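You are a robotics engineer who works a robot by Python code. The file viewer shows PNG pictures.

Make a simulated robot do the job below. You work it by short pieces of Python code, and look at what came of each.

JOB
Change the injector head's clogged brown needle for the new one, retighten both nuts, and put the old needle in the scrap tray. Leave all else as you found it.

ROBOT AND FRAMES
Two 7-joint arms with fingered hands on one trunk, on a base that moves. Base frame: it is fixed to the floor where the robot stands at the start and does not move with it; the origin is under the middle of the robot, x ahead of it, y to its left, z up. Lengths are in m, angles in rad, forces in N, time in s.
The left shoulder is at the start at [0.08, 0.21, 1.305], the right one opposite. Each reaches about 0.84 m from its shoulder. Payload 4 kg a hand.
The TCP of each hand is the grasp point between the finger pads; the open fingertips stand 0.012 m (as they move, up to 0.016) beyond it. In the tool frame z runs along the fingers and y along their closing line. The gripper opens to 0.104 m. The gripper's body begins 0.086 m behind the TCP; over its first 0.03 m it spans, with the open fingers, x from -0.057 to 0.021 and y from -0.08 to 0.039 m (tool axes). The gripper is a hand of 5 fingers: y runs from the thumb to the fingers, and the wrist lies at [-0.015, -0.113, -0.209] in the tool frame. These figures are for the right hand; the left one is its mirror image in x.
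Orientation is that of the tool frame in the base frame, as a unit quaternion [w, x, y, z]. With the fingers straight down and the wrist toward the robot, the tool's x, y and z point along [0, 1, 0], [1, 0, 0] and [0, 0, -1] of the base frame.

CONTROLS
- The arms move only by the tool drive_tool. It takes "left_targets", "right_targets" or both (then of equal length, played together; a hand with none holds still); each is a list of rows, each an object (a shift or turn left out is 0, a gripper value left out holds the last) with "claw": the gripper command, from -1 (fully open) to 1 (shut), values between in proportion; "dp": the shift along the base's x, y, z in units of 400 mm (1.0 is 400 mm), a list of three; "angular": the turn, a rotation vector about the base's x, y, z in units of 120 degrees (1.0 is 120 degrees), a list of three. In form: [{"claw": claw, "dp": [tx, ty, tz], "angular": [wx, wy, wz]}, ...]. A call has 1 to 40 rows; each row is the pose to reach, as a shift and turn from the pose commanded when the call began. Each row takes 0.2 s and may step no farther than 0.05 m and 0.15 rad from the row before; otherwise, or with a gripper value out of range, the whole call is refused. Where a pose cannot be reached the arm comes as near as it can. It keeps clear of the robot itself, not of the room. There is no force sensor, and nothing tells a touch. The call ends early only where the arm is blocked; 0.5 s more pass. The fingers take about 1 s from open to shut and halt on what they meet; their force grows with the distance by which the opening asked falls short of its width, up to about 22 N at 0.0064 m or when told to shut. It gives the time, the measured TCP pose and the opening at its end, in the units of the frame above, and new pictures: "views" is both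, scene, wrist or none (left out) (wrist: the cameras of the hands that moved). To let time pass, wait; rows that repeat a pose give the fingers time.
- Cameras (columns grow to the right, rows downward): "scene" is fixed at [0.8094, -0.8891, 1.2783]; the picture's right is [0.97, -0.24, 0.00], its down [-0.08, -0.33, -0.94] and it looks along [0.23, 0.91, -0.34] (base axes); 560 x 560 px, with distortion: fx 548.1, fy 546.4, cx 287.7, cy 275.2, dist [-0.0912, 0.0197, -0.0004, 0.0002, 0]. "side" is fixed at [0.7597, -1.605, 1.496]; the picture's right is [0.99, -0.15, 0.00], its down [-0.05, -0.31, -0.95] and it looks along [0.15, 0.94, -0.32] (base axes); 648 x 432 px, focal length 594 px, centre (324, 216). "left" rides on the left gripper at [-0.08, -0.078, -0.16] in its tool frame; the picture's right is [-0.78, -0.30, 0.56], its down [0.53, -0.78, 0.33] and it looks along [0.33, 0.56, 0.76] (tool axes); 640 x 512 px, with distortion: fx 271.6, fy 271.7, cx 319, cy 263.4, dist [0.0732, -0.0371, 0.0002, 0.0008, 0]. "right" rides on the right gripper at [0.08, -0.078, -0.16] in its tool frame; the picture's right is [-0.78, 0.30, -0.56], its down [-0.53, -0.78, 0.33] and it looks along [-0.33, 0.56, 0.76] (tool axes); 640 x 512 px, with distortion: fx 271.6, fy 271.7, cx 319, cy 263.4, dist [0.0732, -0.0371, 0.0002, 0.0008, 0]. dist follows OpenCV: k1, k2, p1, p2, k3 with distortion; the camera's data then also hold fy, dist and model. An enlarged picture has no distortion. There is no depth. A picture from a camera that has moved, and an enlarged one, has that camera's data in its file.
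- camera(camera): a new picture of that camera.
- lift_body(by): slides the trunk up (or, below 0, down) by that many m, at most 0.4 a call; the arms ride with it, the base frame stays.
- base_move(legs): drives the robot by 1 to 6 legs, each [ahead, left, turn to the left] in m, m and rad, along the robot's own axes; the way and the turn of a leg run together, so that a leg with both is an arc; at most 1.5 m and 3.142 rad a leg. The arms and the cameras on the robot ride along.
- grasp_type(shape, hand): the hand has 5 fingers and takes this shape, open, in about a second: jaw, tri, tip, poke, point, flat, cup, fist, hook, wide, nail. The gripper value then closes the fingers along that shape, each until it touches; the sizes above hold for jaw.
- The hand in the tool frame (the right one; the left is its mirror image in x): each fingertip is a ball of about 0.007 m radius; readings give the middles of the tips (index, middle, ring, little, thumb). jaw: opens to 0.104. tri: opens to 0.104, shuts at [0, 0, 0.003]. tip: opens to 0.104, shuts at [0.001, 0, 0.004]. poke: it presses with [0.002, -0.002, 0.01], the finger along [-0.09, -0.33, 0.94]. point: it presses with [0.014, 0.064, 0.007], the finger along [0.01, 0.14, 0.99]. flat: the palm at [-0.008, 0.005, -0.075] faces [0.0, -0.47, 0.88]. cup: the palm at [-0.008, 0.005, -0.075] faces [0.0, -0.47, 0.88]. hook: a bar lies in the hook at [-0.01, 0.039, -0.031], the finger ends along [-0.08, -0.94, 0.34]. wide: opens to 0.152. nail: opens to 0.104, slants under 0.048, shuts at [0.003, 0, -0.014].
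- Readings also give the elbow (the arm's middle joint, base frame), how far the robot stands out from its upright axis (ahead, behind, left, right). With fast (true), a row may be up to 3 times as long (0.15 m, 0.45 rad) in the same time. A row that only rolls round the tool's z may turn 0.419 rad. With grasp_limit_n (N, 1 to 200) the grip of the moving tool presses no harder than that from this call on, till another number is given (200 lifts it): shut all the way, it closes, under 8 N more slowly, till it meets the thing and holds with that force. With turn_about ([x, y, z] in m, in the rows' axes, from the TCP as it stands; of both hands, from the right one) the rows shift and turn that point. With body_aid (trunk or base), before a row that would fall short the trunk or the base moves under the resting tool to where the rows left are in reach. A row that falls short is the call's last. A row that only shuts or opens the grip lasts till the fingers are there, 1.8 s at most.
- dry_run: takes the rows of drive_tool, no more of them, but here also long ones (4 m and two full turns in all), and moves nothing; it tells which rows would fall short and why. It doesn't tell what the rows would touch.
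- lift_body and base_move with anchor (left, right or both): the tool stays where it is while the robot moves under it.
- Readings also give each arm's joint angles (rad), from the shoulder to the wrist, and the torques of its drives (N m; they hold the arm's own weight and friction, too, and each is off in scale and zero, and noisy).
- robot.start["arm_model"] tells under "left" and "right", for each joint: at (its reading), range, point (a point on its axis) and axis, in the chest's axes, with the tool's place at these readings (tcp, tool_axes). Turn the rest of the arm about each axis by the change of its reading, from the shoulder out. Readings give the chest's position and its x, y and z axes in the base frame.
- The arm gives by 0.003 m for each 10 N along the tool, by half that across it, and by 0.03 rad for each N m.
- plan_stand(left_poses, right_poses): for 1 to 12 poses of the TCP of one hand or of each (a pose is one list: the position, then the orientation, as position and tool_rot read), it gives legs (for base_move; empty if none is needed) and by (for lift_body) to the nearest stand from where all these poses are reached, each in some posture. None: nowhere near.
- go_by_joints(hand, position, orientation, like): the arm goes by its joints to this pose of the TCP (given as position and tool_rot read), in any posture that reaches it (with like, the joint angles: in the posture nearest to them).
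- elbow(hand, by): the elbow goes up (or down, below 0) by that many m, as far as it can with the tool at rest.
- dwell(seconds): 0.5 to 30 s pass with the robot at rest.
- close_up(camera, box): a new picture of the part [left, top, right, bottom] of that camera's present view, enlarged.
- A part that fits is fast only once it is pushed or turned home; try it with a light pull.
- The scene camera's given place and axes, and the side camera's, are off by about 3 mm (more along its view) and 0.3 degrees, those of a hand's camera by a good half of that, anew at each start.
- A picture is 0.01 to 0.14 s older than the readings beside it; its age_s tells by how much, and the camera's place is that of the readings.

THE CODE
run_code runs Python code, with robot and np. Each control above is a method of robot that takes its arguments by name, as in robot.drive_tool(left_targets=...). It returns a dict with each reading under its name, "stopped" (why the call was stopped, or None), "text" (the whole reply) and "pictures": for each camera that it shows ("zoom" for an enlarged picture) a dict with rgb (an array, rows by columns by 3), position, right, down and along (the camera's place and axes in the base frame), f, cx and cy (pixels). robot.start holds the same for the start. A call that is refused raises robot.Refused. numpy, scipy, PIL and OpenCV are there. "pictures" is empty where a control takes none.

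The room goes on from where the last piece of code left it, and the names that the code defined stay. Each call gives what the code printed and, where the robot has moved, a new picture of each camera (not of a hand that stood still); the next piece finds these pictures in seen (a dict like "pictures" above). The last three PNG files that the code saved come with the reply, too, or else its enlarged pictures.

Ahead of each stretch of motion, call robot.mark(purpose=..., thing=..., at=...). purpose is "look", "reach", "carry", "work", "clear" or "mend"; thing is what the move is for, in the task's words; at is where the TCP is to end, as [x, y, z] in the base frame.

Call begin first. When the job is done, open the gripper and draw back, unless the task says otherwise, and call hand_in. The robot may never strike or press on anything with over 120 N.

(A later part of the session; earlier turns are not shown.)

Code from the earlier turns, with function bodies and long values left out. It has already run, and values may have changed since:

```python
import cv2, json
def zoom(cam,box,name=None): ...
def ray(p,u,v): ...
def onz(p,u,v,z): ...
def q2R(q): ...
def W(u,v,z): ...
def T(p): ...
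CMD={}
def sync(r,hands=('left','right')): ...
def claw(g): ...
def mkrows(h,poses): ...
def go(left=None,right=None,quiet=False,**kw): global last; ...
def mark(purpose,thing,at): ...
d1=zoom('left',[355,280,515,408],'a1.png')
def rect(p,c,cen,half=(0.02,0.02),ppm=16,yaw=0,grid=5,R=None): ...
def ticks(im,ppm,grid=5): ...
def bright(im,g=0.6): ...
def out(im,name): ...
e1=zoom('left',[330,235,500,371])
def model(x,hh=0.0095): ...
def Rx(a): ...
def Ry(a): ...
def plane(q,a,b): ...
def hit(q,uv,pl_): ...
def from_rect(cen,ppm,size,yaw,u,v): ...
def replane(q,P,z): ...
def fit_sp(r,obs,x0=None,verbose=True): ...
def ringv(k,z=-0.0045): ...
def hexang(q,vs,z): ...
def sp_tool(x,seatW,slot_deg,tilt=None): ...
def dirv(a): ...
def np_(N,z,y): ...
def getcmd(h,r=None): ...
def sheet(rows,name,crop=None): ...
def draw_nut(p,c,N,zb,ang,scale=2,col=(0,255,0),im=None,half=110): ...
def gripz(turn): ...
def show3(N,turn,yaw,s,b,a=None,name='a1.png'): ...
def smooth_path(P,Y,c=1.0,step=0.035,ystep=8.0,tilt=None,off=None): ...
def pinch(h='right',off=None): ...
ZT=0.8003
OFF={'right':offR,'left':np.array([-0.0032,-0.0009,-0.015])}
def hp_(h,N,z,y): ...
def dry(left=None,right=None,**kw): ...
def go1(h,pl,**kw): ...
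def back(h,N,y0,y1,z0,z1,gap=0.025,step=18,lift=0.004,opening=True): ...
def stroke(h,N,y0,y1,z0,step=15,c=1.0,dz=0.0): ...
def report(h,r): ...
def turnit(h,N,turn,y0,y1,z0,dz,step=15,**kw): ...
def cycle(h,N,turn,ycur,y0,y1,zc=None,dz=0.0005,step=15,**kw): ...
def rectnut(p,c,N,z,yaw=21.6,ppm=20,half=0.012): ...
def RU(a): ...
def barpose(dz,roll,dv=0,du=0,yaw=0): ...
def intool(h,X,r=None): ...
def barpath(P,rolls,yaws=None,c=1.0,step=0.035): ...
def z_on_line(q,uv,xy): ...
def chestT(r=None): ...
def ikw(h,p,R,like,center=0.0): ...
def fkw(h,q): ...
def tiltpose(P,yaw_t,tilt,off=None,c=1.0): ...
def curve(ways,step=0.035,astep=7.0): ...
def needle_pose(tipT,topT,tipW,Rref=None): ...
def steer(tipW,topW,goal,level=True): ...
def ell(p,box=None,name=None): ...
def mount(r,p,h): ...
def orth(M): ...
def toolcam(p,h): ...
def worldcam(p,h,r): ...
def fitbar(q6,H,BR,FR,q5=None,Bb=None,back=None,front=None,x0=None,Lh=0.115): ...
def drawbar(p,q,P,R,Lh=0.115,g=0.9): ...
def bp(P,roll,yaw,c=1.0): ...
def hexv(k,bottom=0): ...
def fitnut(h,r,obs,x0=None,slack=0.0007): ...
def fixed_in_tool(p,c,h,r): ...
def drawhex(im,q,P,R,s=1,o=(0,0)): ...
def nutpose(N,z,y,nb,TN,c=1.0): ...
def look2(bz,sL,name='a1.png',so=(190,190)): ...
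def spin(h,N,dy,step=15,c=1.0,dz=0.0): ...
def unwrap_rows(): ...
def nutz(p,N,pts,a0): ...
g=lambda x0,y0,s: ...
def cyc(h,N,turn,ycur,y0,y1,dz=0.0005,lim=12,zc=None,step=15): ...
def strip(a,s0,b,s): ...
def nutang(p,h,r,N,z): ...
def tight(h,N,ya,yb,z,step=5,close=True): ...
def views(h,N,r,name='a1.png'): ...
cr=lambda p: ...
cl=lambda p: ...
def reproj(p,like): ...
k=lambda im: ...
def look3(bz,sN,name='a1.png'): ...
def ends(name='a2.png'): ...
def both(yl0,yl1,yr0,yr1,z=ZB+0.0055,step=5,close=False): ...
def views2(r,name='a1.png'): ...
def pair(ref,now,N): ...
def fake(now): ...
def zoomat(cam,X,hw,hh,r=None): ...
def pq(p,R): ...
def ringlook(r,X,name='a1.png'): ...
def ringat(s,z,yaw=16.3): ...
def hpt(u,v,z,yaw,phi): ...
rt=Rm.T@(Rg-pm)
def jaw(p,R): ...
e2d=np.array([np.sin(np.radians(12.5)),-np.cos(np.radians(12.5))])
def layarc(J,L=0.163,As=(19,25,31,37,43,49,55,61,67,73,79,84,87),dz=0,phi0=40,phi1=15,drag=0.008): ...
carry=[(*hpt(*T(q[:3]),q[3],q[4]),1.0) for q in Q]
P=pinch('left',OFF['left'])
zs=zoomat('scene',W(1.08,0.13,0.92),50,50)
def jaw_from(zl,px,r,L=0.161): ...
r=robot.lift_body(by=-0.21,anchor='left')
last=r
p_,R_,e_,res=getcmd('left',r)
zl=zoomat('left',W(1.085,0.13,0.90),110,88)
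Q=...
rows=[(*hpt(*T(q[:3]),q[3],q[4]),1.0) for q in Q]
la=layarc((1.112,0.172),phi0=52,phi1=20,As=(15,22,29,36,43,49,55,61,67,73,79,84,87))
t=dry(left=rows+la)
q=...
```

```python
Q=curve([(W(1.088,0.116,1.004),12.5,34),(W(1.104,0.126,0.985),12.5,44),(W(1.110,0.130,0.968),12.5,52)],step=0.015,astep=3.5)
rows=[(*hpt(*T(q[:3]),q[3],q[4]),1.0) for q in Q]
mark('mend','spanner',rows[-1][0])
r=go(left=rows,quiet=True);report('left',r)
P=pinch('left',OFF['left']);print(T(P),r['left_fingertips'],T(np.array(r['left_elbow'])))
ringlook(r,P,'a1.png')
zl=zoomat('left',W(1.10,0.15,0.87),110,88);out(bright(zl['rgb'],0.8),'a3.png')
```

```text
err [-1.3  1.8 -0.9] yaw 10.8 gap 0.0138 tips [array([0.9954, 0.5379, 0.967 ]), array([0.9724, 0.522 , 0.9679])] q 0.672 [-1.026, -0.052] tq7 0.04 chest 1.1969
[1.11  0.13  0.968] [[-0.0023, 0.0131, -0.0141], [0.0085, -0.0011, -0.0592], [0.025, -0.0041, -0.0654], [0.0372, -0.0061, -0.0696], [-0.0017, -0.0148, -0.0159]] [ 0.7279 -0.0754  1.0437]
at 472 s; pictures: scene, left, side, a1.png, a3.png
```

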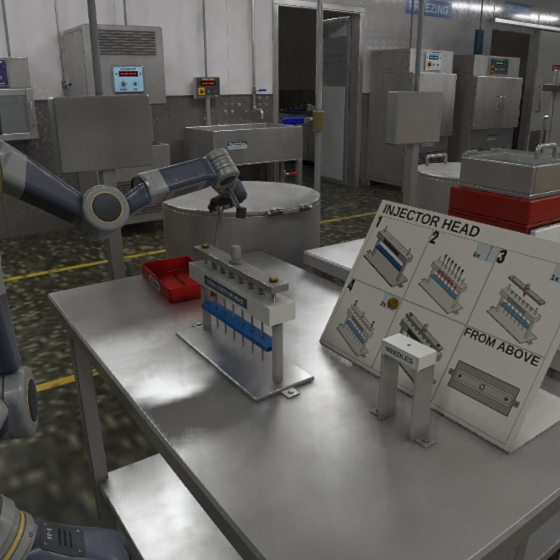

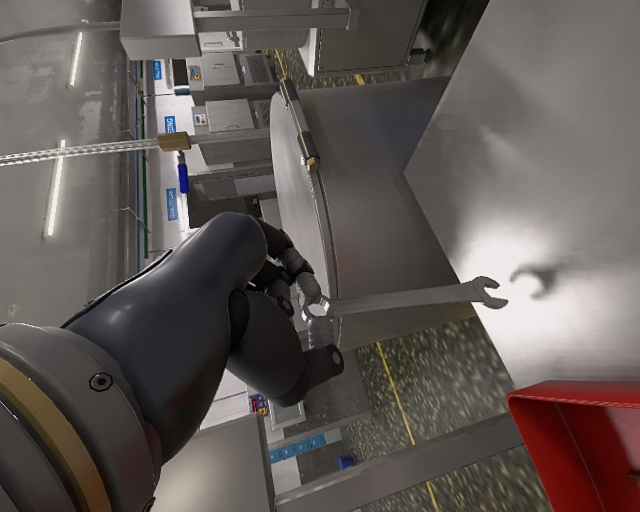

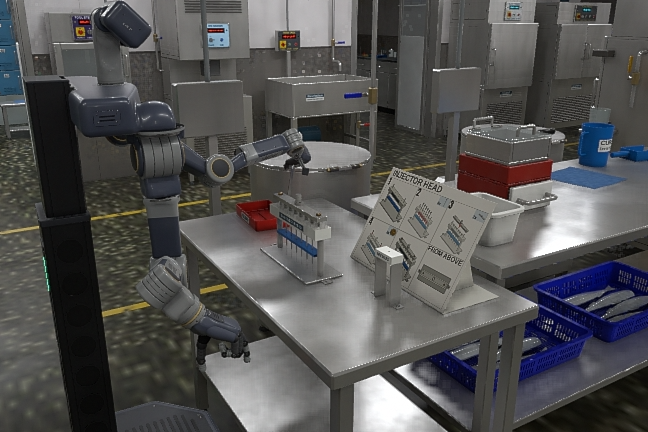

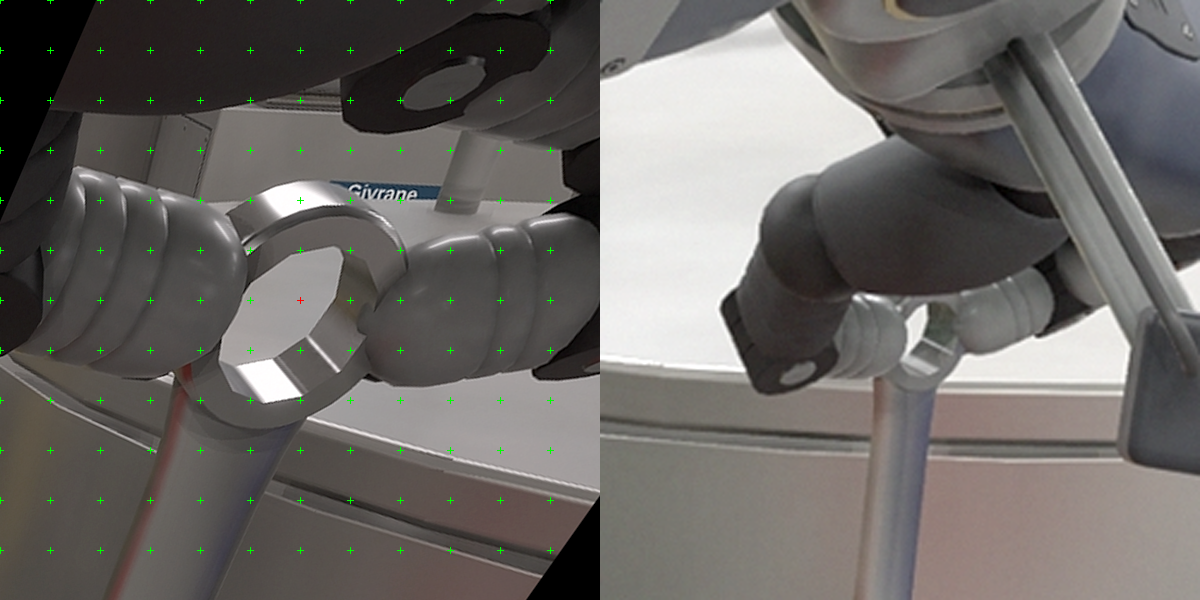

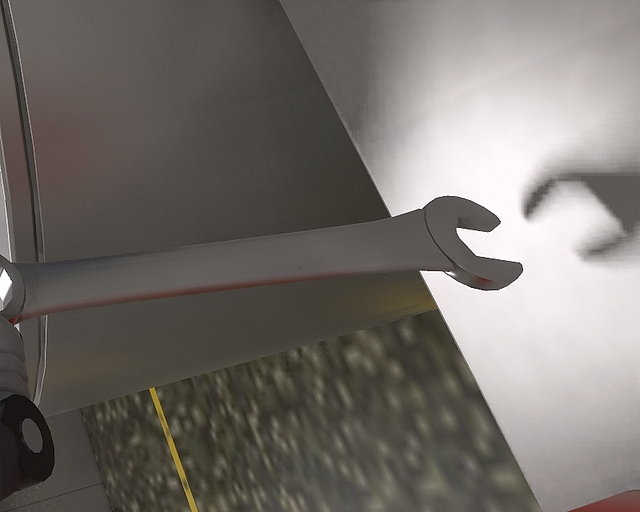

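```python
for px,pr in[((522,268),(578,254)),((499,221),(527,216))]:
    X,Rg=jaw_from(zl,px,r);v=T(X-Rg);print(T(X).round(4),v.round(4),(q2R(r['left_tool_rot']).T@(X-Rg)).round(4),'lean',np.degrees(np.arctan2(-v[:2]@e2d,-v[2])))
    o,d=ray(zl,*px);o2,dm=ray(zl,*pr);o2=o2.copy();dm=dm.copy();o2[2]=2*ZT-o2[2];dm[2]*=-1
    A=np.zeros((3,3));b=np.zeros(3)
    for oo,dd in((o,d),(o2,dm)):
        M=np.eye(3)-np.outer(dd,dd);A+=M;b+=M@oo
    print('mirror',T(np.linalg.solve(A,b)).round(4))
print('edge',[T(onz(zl,*x,ZT)).round(4) for x in[(280,0),(437,310),(540,510)]])
for phi in(58,64,70):
    print(phi,dry(left=[(*hpt(1.11,0.125,0.966,12.5,phi),1.0)]))
print(r['left_joint angles'])
```

```text
[1.0858 0.1605 0.8078] [-0.024   0.0261 -0.157 ] [-0.1047 -0.0222  0.1202] lean 11.060377810817542
mirror [1.0854 0.1582 0.8099]
[1.1004 0.1609 0.8063] [-0.0094  0.0265 -0.1585] [-0.1076 -0.0078  0.1195] lean 9.978569201165351
mirror [1.1004 0.1622 0.8052]
edge [array([1.2187, 0.2109, 0.8003]), array([1.0854, 0.2119, 0.8003]), array([1.0197, 0.2117, 0.8003])]
58 every row is in reach
64 every row is in reach
70 every row is in reach
[-0.14, 1.096, 0.51, 0.672, -1.335, -1.026, -0.052]
at 472 s; pictures: scene, side
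```

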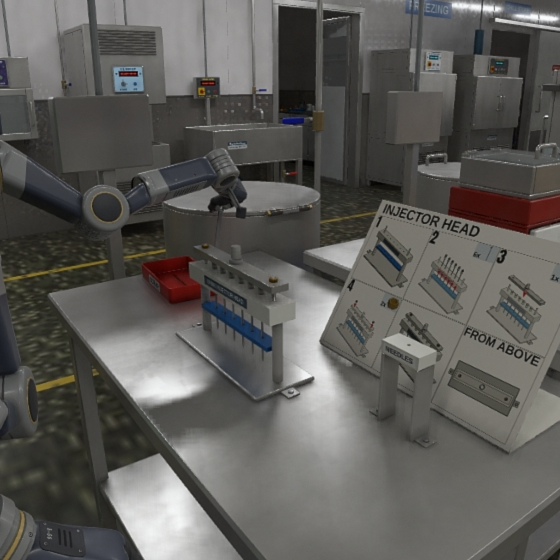

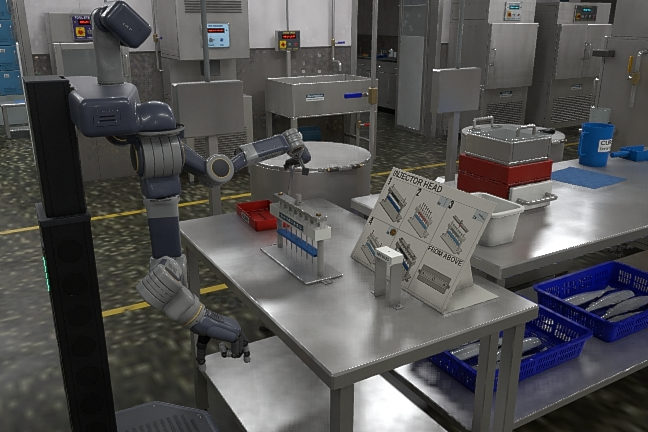

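```python
def arcrow(a,phi,J=(1.1015,0.1665),L=0.1638,drag=0.0,dz=0.0):
    q=np.array(J)+e2d*(L*np.sin(np.radians(a))+drag)
    return (*hpt(q[0],q[1],ZT+0.0009+L*np.cos(np.radians(a))+dz,12.5,phi),1.0)
first=[(*hpt(1.1095,0.133,0.9645,12.5,53),1.0),arcrow(11.5,54),arcrow(15,54),arcrow(20,53.5,drag=0.0005),arcrow(26,52,drag=0.001),arcrow(32,50,drag=0.0015),arcrow(38,48,drag=0.002),arcrow(44,45.5,drag=0.0025),arcrow(50,43,drag=0.003)]
second=[arcrow(a,ph,drag=0.003,dz=0.001) for a,ph in[(56,40),(62,37),(68,34),(74,31),(79,28),(83,26),(86,24),(87,23)]]
for p,R,c in first+second: print(T(p+R@OFF['left']).round(4))
t=dry(left=first+second);print(t)
t=dry(left=first);assert t.startswith('every')
mark('mend','spanner',first[-1][0])
r=go(left=first,quiet=True);report('left',r)
P=pinch('left',OFF['left']);print(T(P),r['left_fingertips'],T(np.array(r['left_elbow'])))
ringlook(r,P,'a1.png')
zl=zoomat('left',W(1.11,0.12,0.84),110,88);out(bright(zl['rgb'],0.8),'a3.png')
```

```text
[1.1095 0.133  0.9645]
[1.1086 0.1346 0.9617]
[1.1107 0.1251 0.9594]
[1.1137 0.1113 0.9551]
[1.1173 0.0954 0.9484]
[1.1206 0.0803 0.9401]
[1.1238 0.0661 0.9303]
[1.1267 0.053  0.919 ]
[1.1293 0.0411 0.9065]
[1.1315 0.031  0.8938]
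[1.1335 0.0224 0.8791]
[1.135  0.0153 0.8636]
[1.1362 0.0098 0.8473]
[1.137  0.0066 0.8335]
[1.1373 0.0048 0.8222]
[1.1375 0.004  0.8136]
[1.1376 0.0039 0.8108]
every row is in reach
err [ 0.5  0.6 -0.1] yaw 11.3 gap 0.0138 tips [array([1.0483, 0.4625, 0.905 ]), array([1.0243, 0.4458, 0.9081])] q 0.377 [-1.045, 0.286] tq7 0.1 chest 1.1969
[1.1293 0.0411 0.9065] [[-0.0025, 0.0142, -0.0126], [0.0085, -0.0011, -0.0592], [0.025, -0.0041, -0.0654], [0.0372, -0.0061, -0.0696], [-0.0005, -0.0149, -0.0161]] [ 0.7349 -0.091   1.0595]
at 474 s; pictures: scene, left, side, a1.png, a3.png
```

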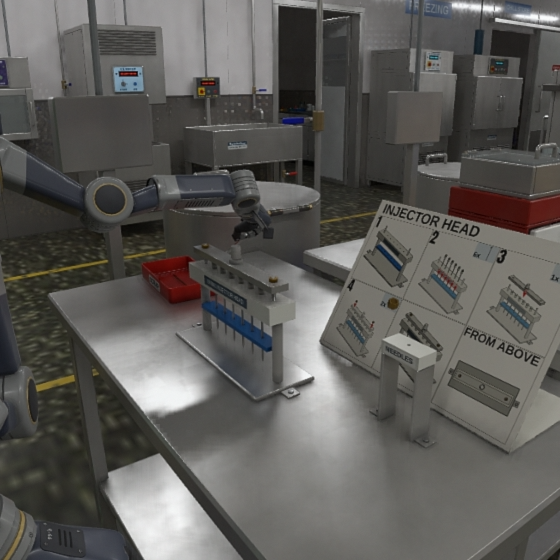

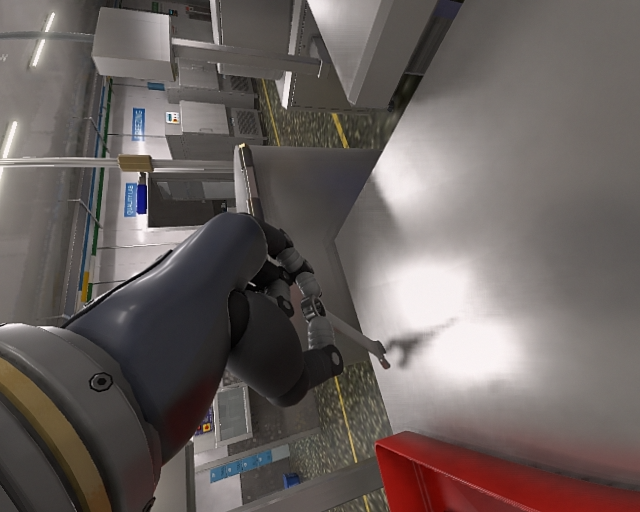

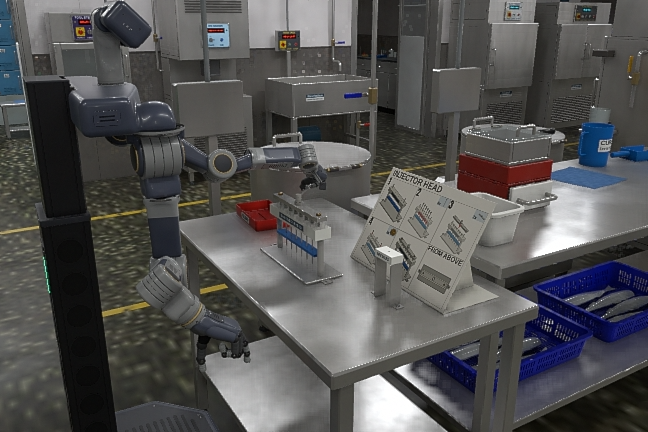

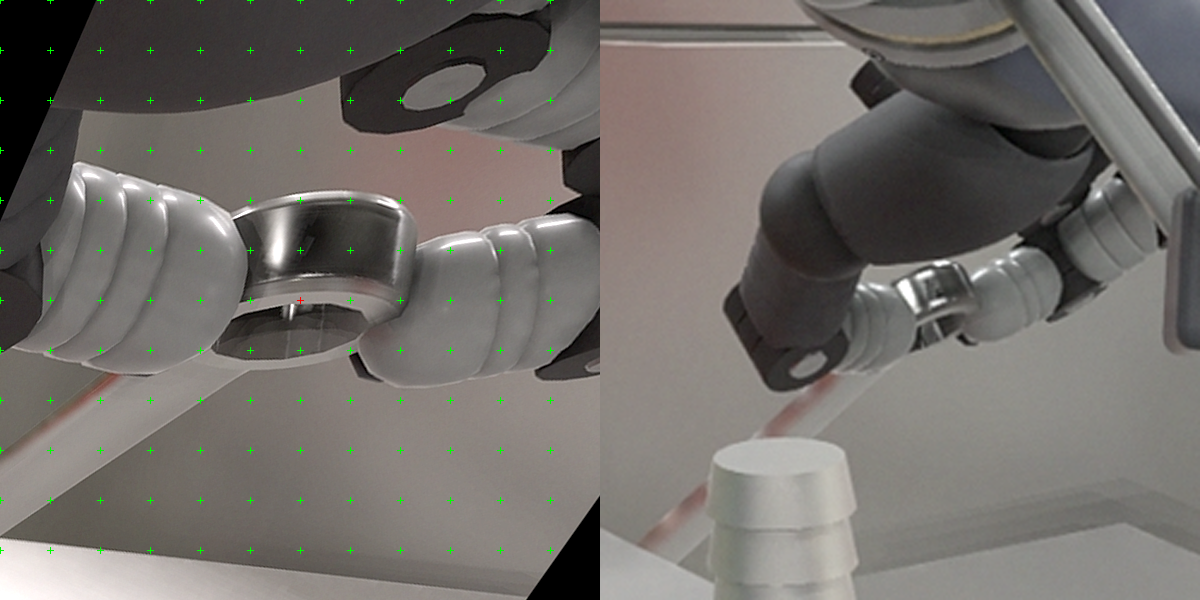

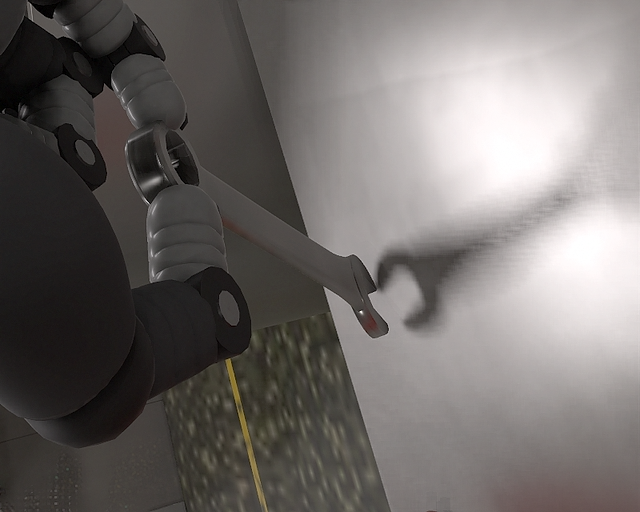

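```python
print(T(onz(zl,378,290,ZT)).round(4))
t=dry(left=second);print(t);assert t.startswith('every')
mark('mend','spanner',second[-1][0])
r=go(left=second,quiet=True);report('left',r)
P=pinch('left',OFF['left']);print(T(P),r['left_fingertips'],T(np.array(r['left_elbow'])))
ringlook(r,P,'a1.png')
zl=zoomat('left',W(1.12,0.05,0.81),110,88);out(bright(zl['rgb'],0.8),'a3.png')
zs=zoomat('scene',W(1.125,0.05,0.83),47,47);out(bright(zs['rgb'],0.8),'a2.png')
```

```text
[1.1005 0.1642 0.8003]
every row is in reach
err [-2.   1.3 -1.9] yaw 11.8 gap 0.0138 tips [array([1.0674, 0.4311, 0.8071]), array([1.0437, 0.4143, 0.809 ])] q 0.195 [-0.798, 0.487] tq7 0.01 chest 1.1969
[1.1376 0.0039 0.8108] [[-0.0025, 0.0142, -0.0126], [0.0085, -0.0011, -0.0592], [0.025, -0.0041, -0.0654], [0.0372, -0.0061, -0.0696], [-0.0023, -0.0148, -0.0156]] [ 0.7359 -0.0735  1.0552]
at 476 s; pictures: scene, left, side, a1.png, a3.png, a2.png
```

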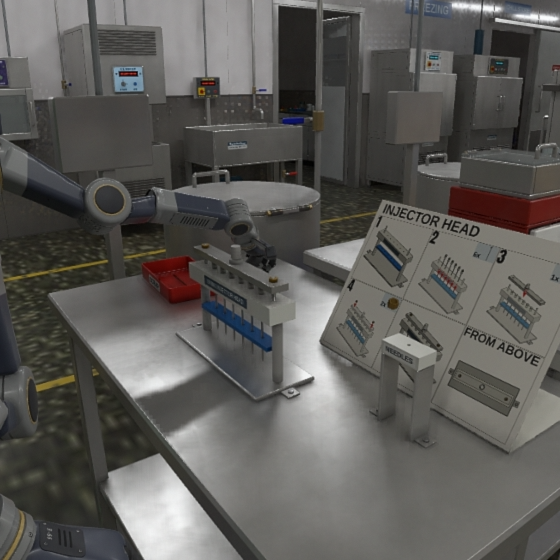

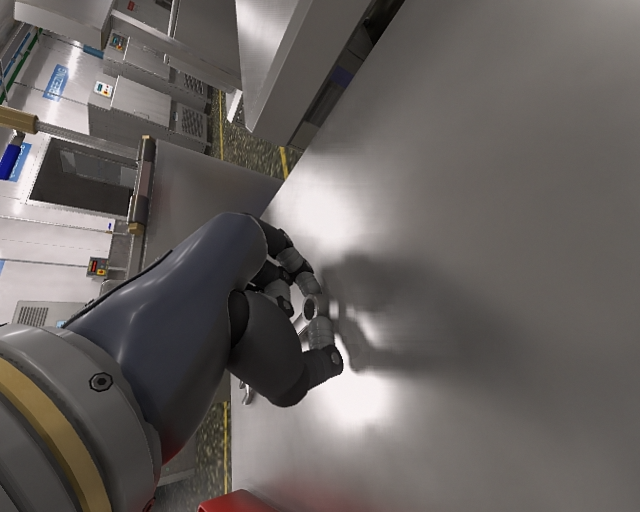

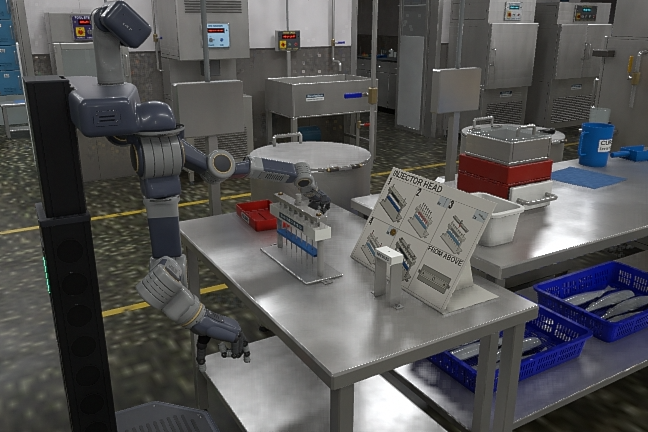

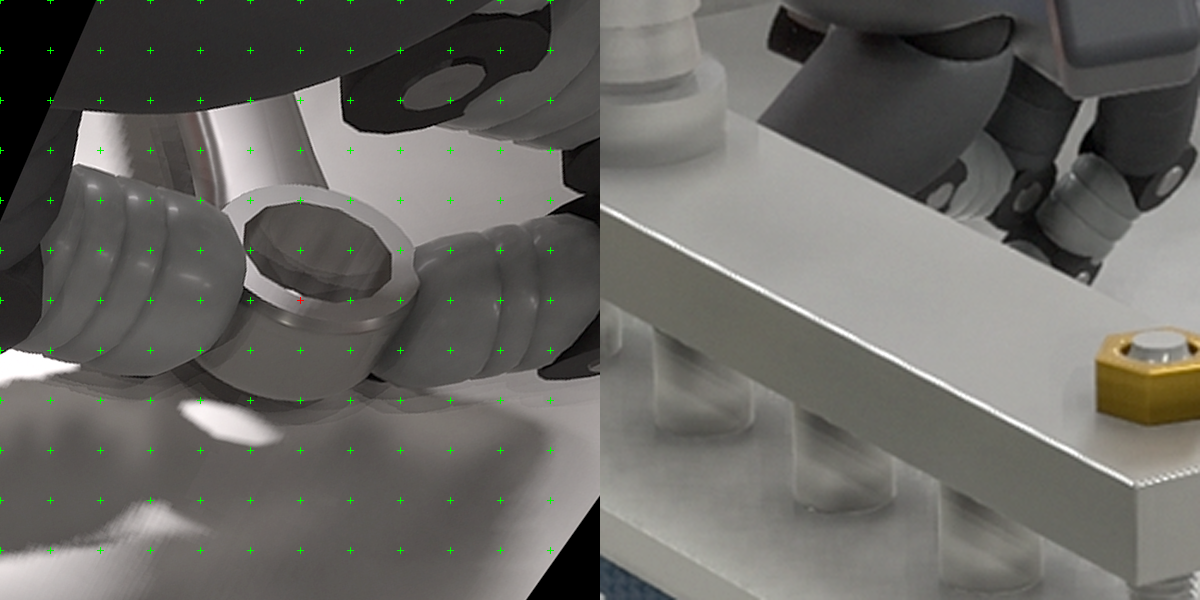

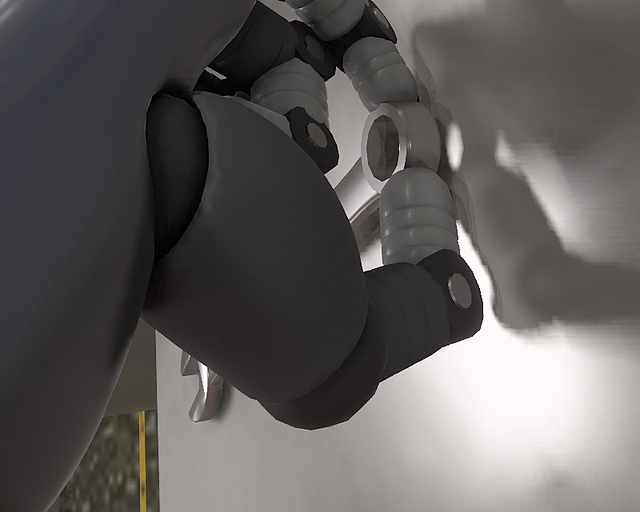

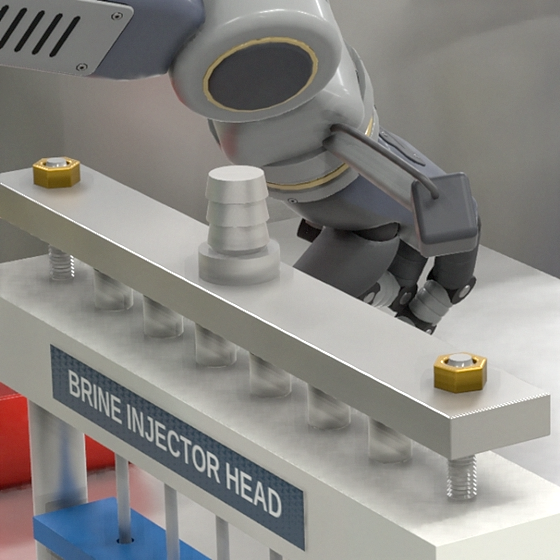

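```python
Q=curve([(W(1.1376,0.0039,0.8108),12.5,23),(W(1.1365,0.0039,0.835),12.5,22),(W(1.115,0.02,0.90),11,14),(W(1.06,0.05,0.96),8,4)],step=0.03,astep=5)
up=[(*hpt(*T(q[:3]),q[3],q[4]),claw(0.036)) for q in Q]
print(dry(left=up))
mark('clear','spanner',up[-1][0])
r=go(left=[(*CMD['left'],claw(0.036))],quiet=True);report('left',r)
assert r['left_finger_gap']>0.026
r=go(left=up,quiet=True);report('left',r)
pl=worldcam(robot.camera(camera='left')['pictures']['left'],'left',r)
zl=zoomat('left',np.array([1.011,0.493,ZT]),150,120);out(bright(zl['rgb'],0.8),'a3.png')
im=rect(zl,None,[1.011,0.493,ZT+0.004],(0.11,0.05),5,yaw=124);out(ticks(bright(im,0.8),5,10),'a1.png')
```

```text
every row is in reach
err [-2.   1.2 -2. ] yaw 11.7 gap 0.0363 tips [array([1.0769, 0.4369, 0.8085]), array([1.0352, 0.4097, 0.8093])] q 0.195 [-0.798, 0.485] tq7 0.05 chest 1.1969
err [-0.   2.2  1.6] yaw 7.6 gap 0.0363 tips [array([0.991 , 0.4503, 0.9615]), array([0.9471, 0.4269, 0.9617])] q 1.216 [-1.244, -0.473] tq7 0.08 chest 1.1948
at 480 s; pictures: scene, left, side, a3.png, a1.png
```

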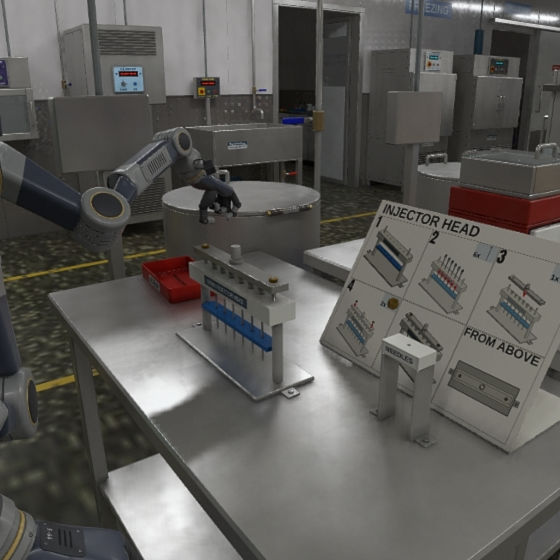

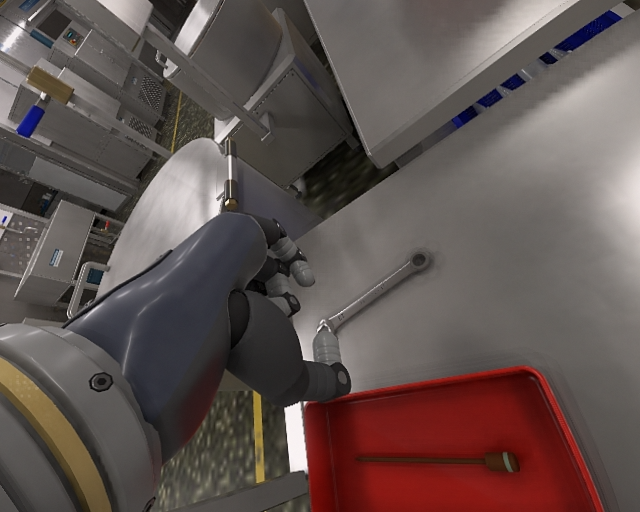

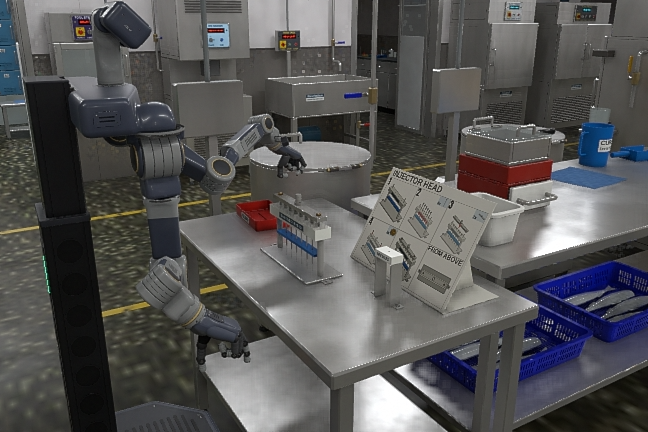

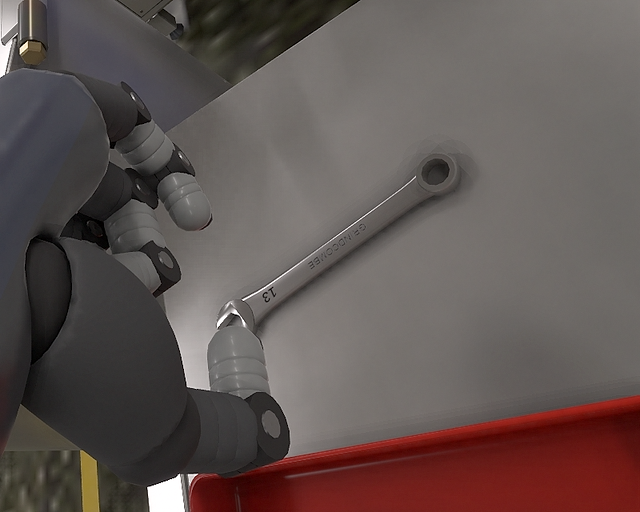

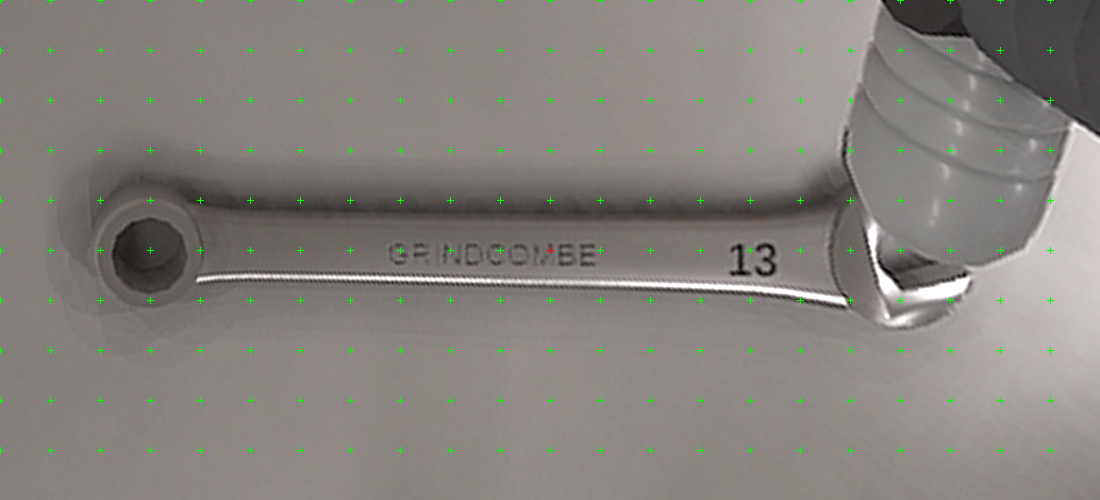

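```python
ims=[]
for n in('d1','e1'):
    o=globals().get(n);print(n,type(o),(o.shape if hasattr(o,'shape') else list(o.keys()) if isinstance(o,dict) else None))
    if isinstance(o,dict):
        for c in(None,'scene','side'):
            pass
Q=curve([(W(1.06,0.05,0.96),8,4),(W(0.95,0.13,1.00),14,0),(W(0.82,0.22,1.02),25,0),(W(0.72,0.28,1.02),35,0)],step=0.035,astep=6)
back=[(*hpt(*T(q[:3]),q[3],q[4]),claw(0.036+(0.10-0.036)*min(1,(i+1)/5))) for i,q in enumerate(Q)]
print(len(back),robot.dry_run(left_targets=mkrows('left',back))['text'])
q=np.array(last['left_joint angles'])
for p,R,c in back[::2]+back[-1:]:
    o=ikw('left',p,R,q);q=np.array(o[0] if isinstance(o,tuple) else o);pts=fkw('left',q)[2];print(q.round(2),T(pts[3]).round(3),T(pts[5]).round(3))
print(T(np.array(last['left_elbow'])))
```

```text
d1 <class 'dict'> ['position', 'right', 'down', 'along', 'f', 'cx', 'cy', 'age_s', 'rgb']
e1 <class 'dict'> ['position', 'right', 'down', 'along', 'f', 'cx', 'cy', 'age_s', 'rgb']
12 every row is in reach
left fingertips at the last pose, as now bent (base frame): [[0.581, 0.548, 1.02], [0.556, 0.528, 1.053], [0.54, 0.535, 1.06], [0.529, 0.54, 1.067], [0.553, 0.506, 1.02]]
[-0.32  1.07  0.98  1.33 -0.59 -1.33 -0.52] [ 0.713 -0.128  1.042] [0.915 0.059 1.163]
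[-0.29  1.06  1.02  1.54 -0.55 -1.49 -0.63] [ 0.714 -0.121  1.039] [0.86  0.099 1.183]
[-0.23  1.05  1.04  1.71 -0.54 -1.61 -0.73] [ 0.718 -0.108  1.037] [0.805 0.132 1.196]
[-0.14  1.05  1.07  1.84 -0.54 -1.72 -0.82] [ 0.725 -0.085  1.038] [0.75  0.162 1.207]
[-0.02  1.05  1.09  1.94 -0.54 -1.81 -0.92] [ 0.732 -0.054  1.039] [0.695 0.19  1.21 ]
[ 0.14  1.06  1.13  2.01 -0.53 -1.87 -1.02] [ 0.735 -0.015  1.041] [0.64  0.214 1.21 ]
[ 0.22  1.07  1.14  2.02 -0.53 -1.9  -1.07] [0.734 0.008 1.043] [0.613 0.226 1.21 ]
[ 0.7138 -0.1274  1.046 ]
at 480 s; pictures: scene, side
```

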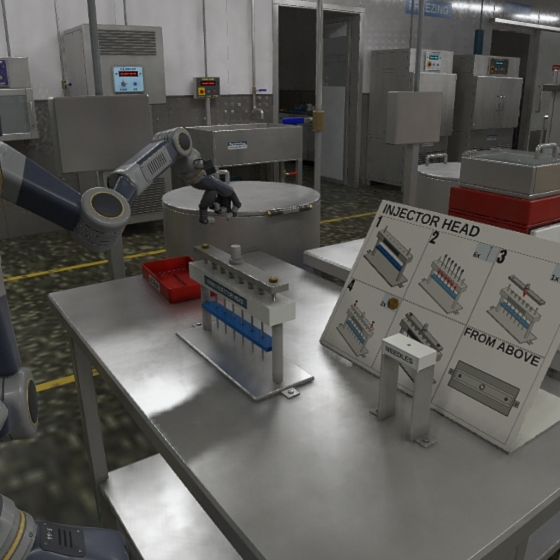

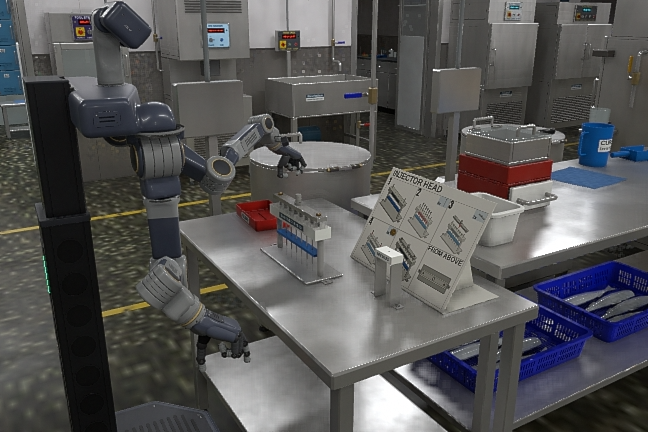

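```python
now=ticks(bright(rect(zl,None,[1.011,0.493,ZT+0.004],(0.11,0.035),4,yaw=124),0.8),4,10)
ims=[now]
for o in(d1,e1):
    pos=np.array(o['position']);c='scene' if np.linalg.norm(pos-[0.8094,-0.8891,1.2783])<0.02 else 'side' if np.linalg.norm(pos-[0.7597,-1.605,1.496])<0.02 else None
    ims.append(ticks(bright(rect(o,c,[1.011,0.493,ZT+0.004],(0.11,0.035),4,yaw=124),0.8),4,10))
out(np.vstack(ims),'a1.png')
Q=curve([(W(1.06,0.05,0.96),8,4),(W(0.96,0.125,1.00),14,0),(W(0.85,0.20,1.02),23,0),(W(0.76,0.255,1.02),30,0)],step=0.035,astep=6)
back=[(*hpt(*T(q[:3]),q[3],q[4]),claw(0.036+(0.104-0.036)*min(1,(i+1)/5))) for i,q in enumerate(Q)]
t=dry(left=back);print(t);assert t.startswith('every')
mark('clear','spanner',back[-1][0])
r=go(left=back,quiet=True);report('left',r);print(T(np.array(r['left_elbow'])),r['right_finger_gap'])
p=robot.camera(camera='scene')['pictures']['scene'];s0=robot.start['pictures']['scene']['rgb']
out(np.hstack([cv2.resize(bright(x[180:470,100:500],0.8),None,fx=2.2,fy=2.2,interpolation=cv2.INTER_CUBIC) for x in(s0,p['rgb'])]),'a2.png')
```

```text
every row is in reach
err [-0.8 -0.7 -2.3] yaw 29.9 gap 0.0965 tips [array([0.6475, 0.5623, 1.0018]), array([0.5759, 0.4712, 0.9991])] q 2.005 [-1.868, -1.026] tq7 0.02 chest 1.1954
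[ 0.7325 -0.0258  1.0389] 0.0797
at 483 s; pictures: scene, left, side, a1.png, a2.png
```

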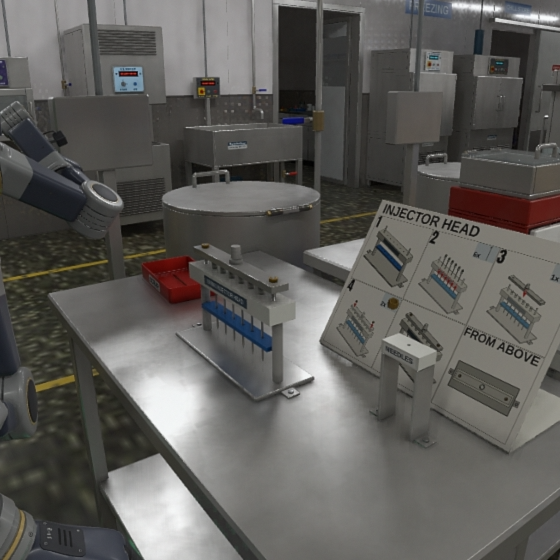

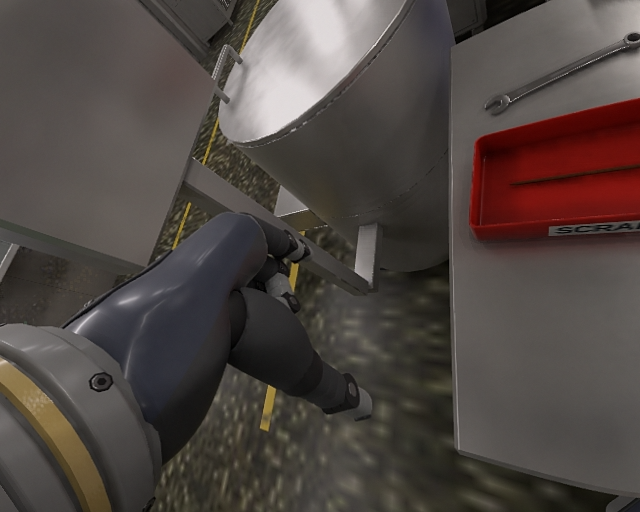

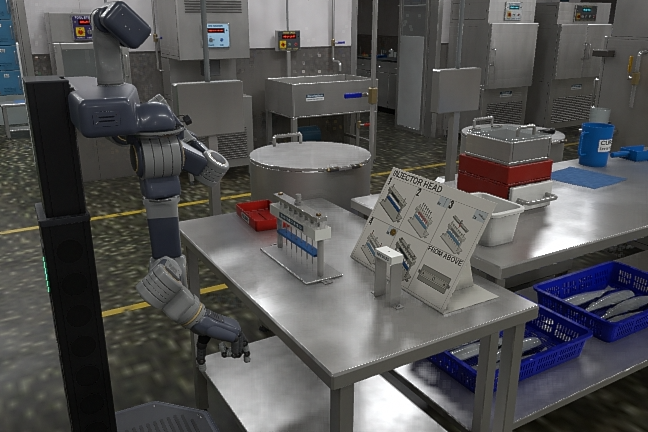

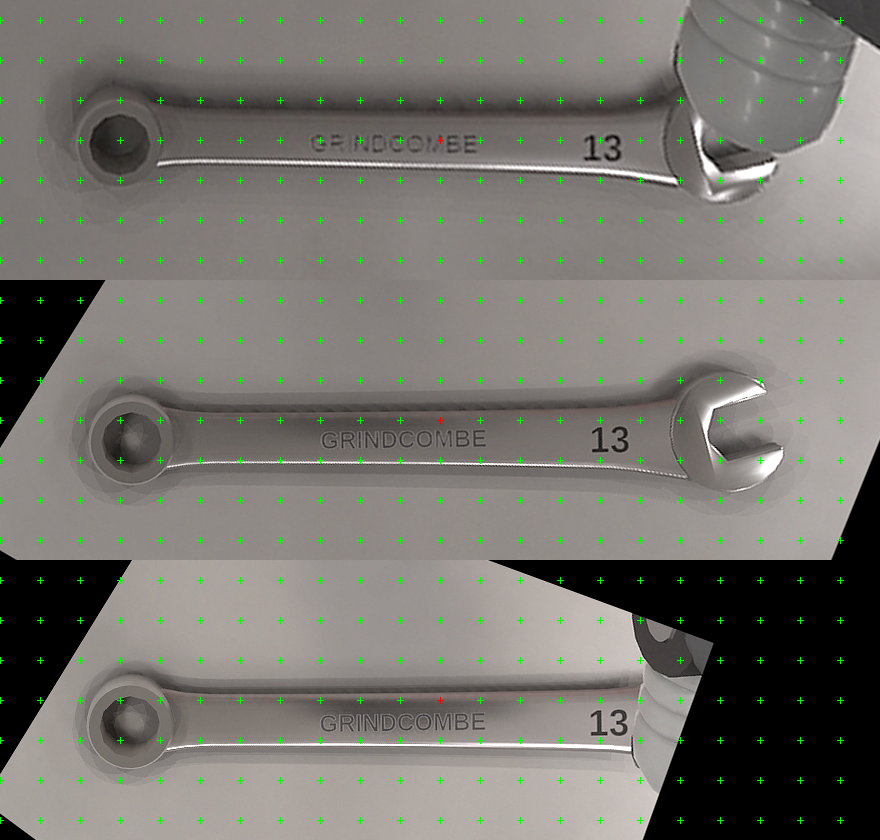

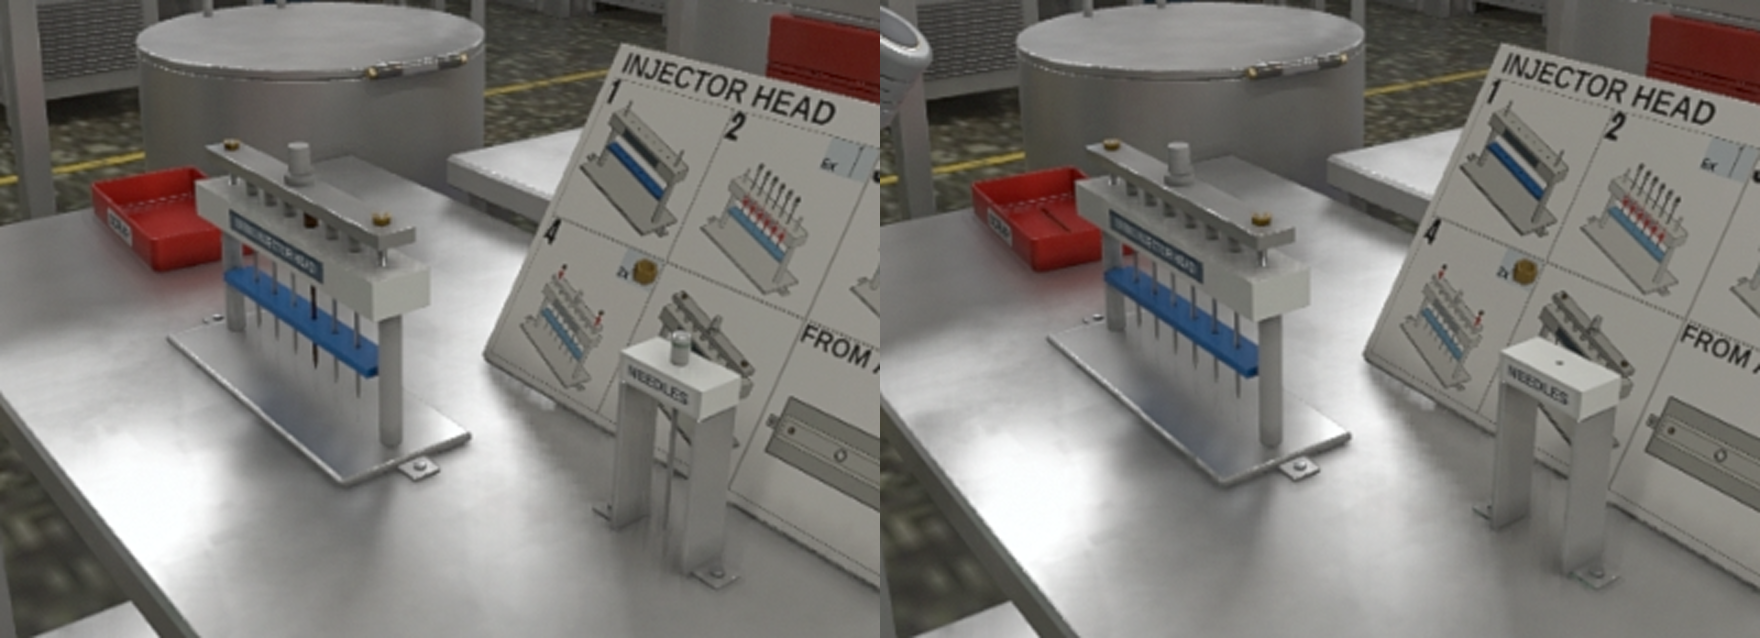

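```python
z=zoom('scene',[135,225,325,415]);out(cv2.resize(bright(z['rgb'],0.8),None,fx=1.7,fy=1.7,interpolation=cv2.INTER_CUBIC),'a1.png')
ds=[]
for c in('scene','side'):
    a=robot.start['pictures'][c]['rgb'].astype(np.float32);b=robot.camera(camera=c)['pictures'][c]['rgb'].astype(np.float32)
    b*=np.median(a)/np.median(b)
    d=np.abs(cv2.GaussianBlur(a,(0,0),1)-cv2.GaussianBlur(b,(0,0),1)).max(2);d=np.clip(d*5,0,255).astype(np.uint8)
    ds.append(cv2.resize(d,(int(d.shape[1]*650/d.shape[0]),650)))
out(np.hstack(ds),'a2.png')
```

```text
at 486 s; pictures: a1.png, a2.png
```

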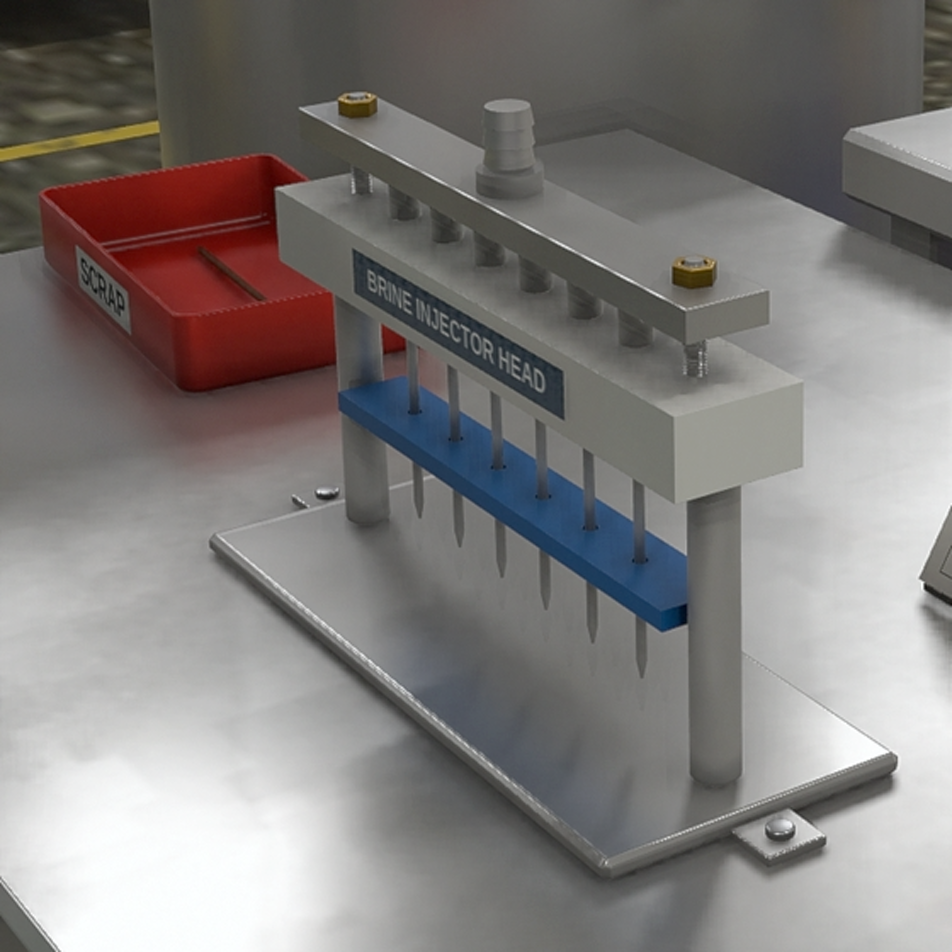

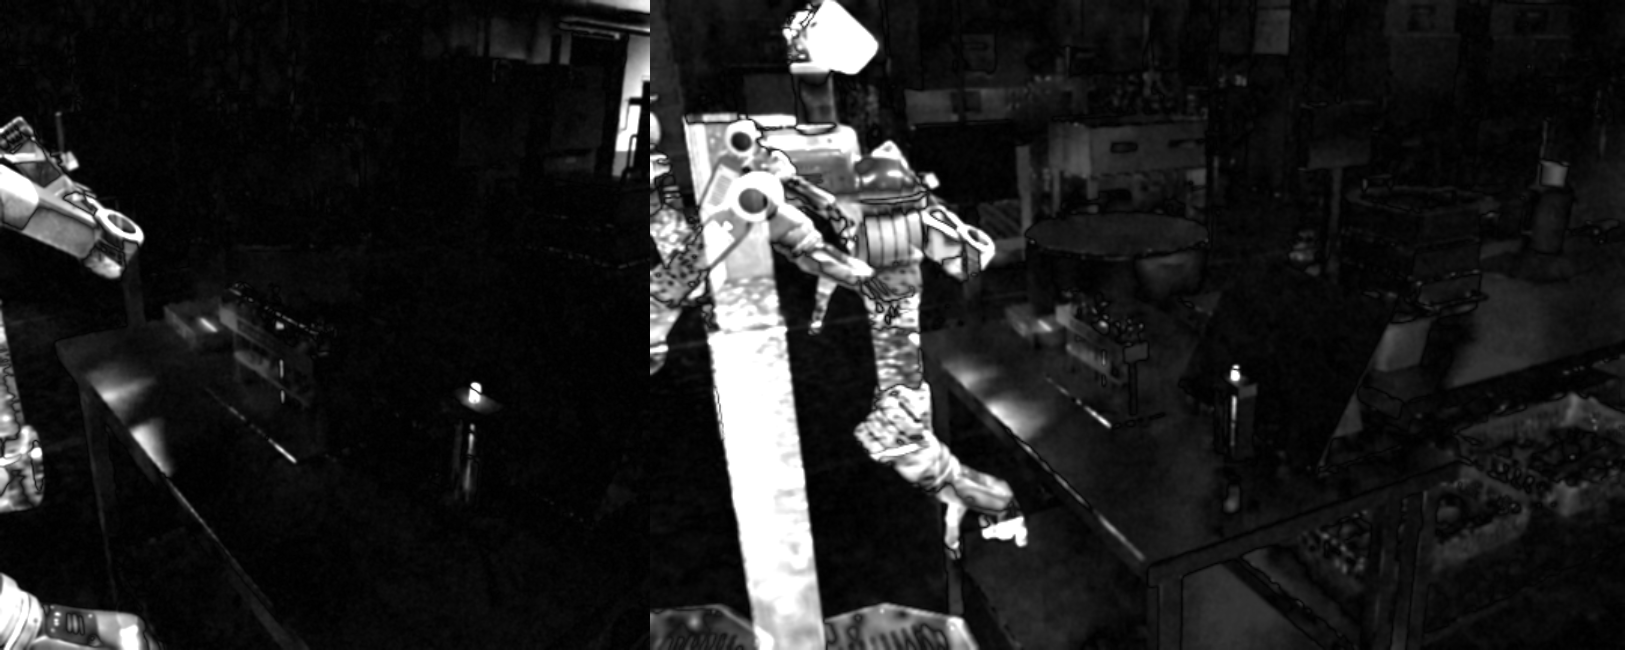

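```python
a=robot.start['pictures']['scene']['rgb'];b=robot.camera(camera='scene')['pictures']['scene']['rgb']
out(np.hstack([cv2.resize(x[0:200,400:560],None,fx=3.5,fy=3.5,interpolation=cv2.INTER_CUBIC) for x in(a,b)]),'a1.png')
```

```text
at 488 s; pictures: a1.png
```

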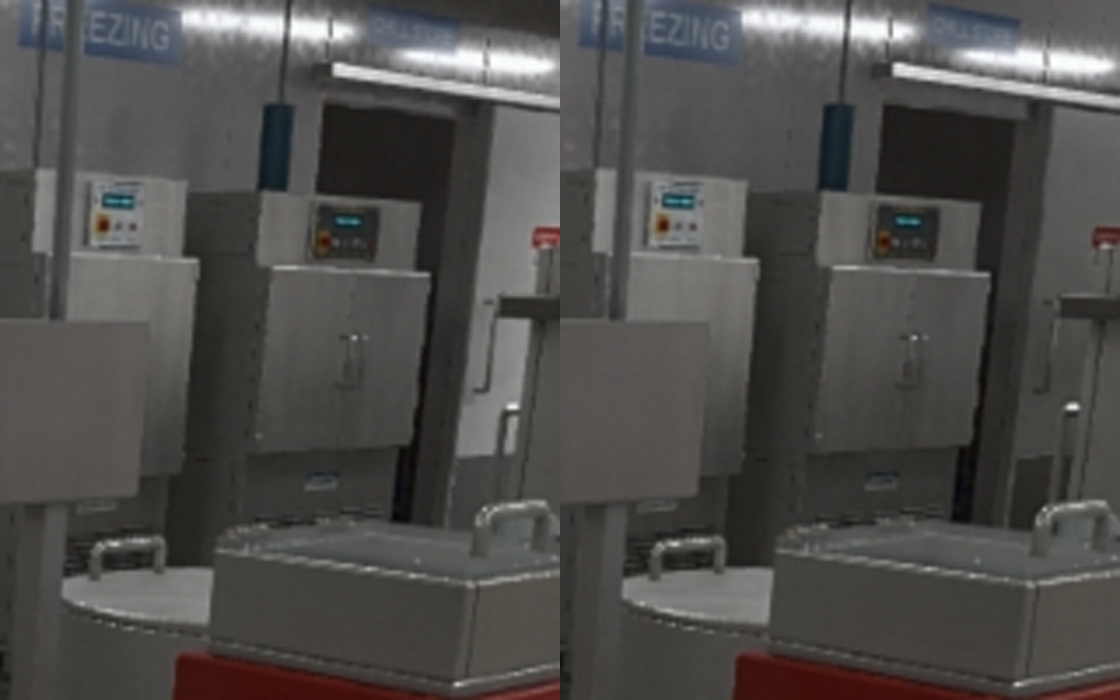

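Request:
hand_in()

```text
Handed in.
```

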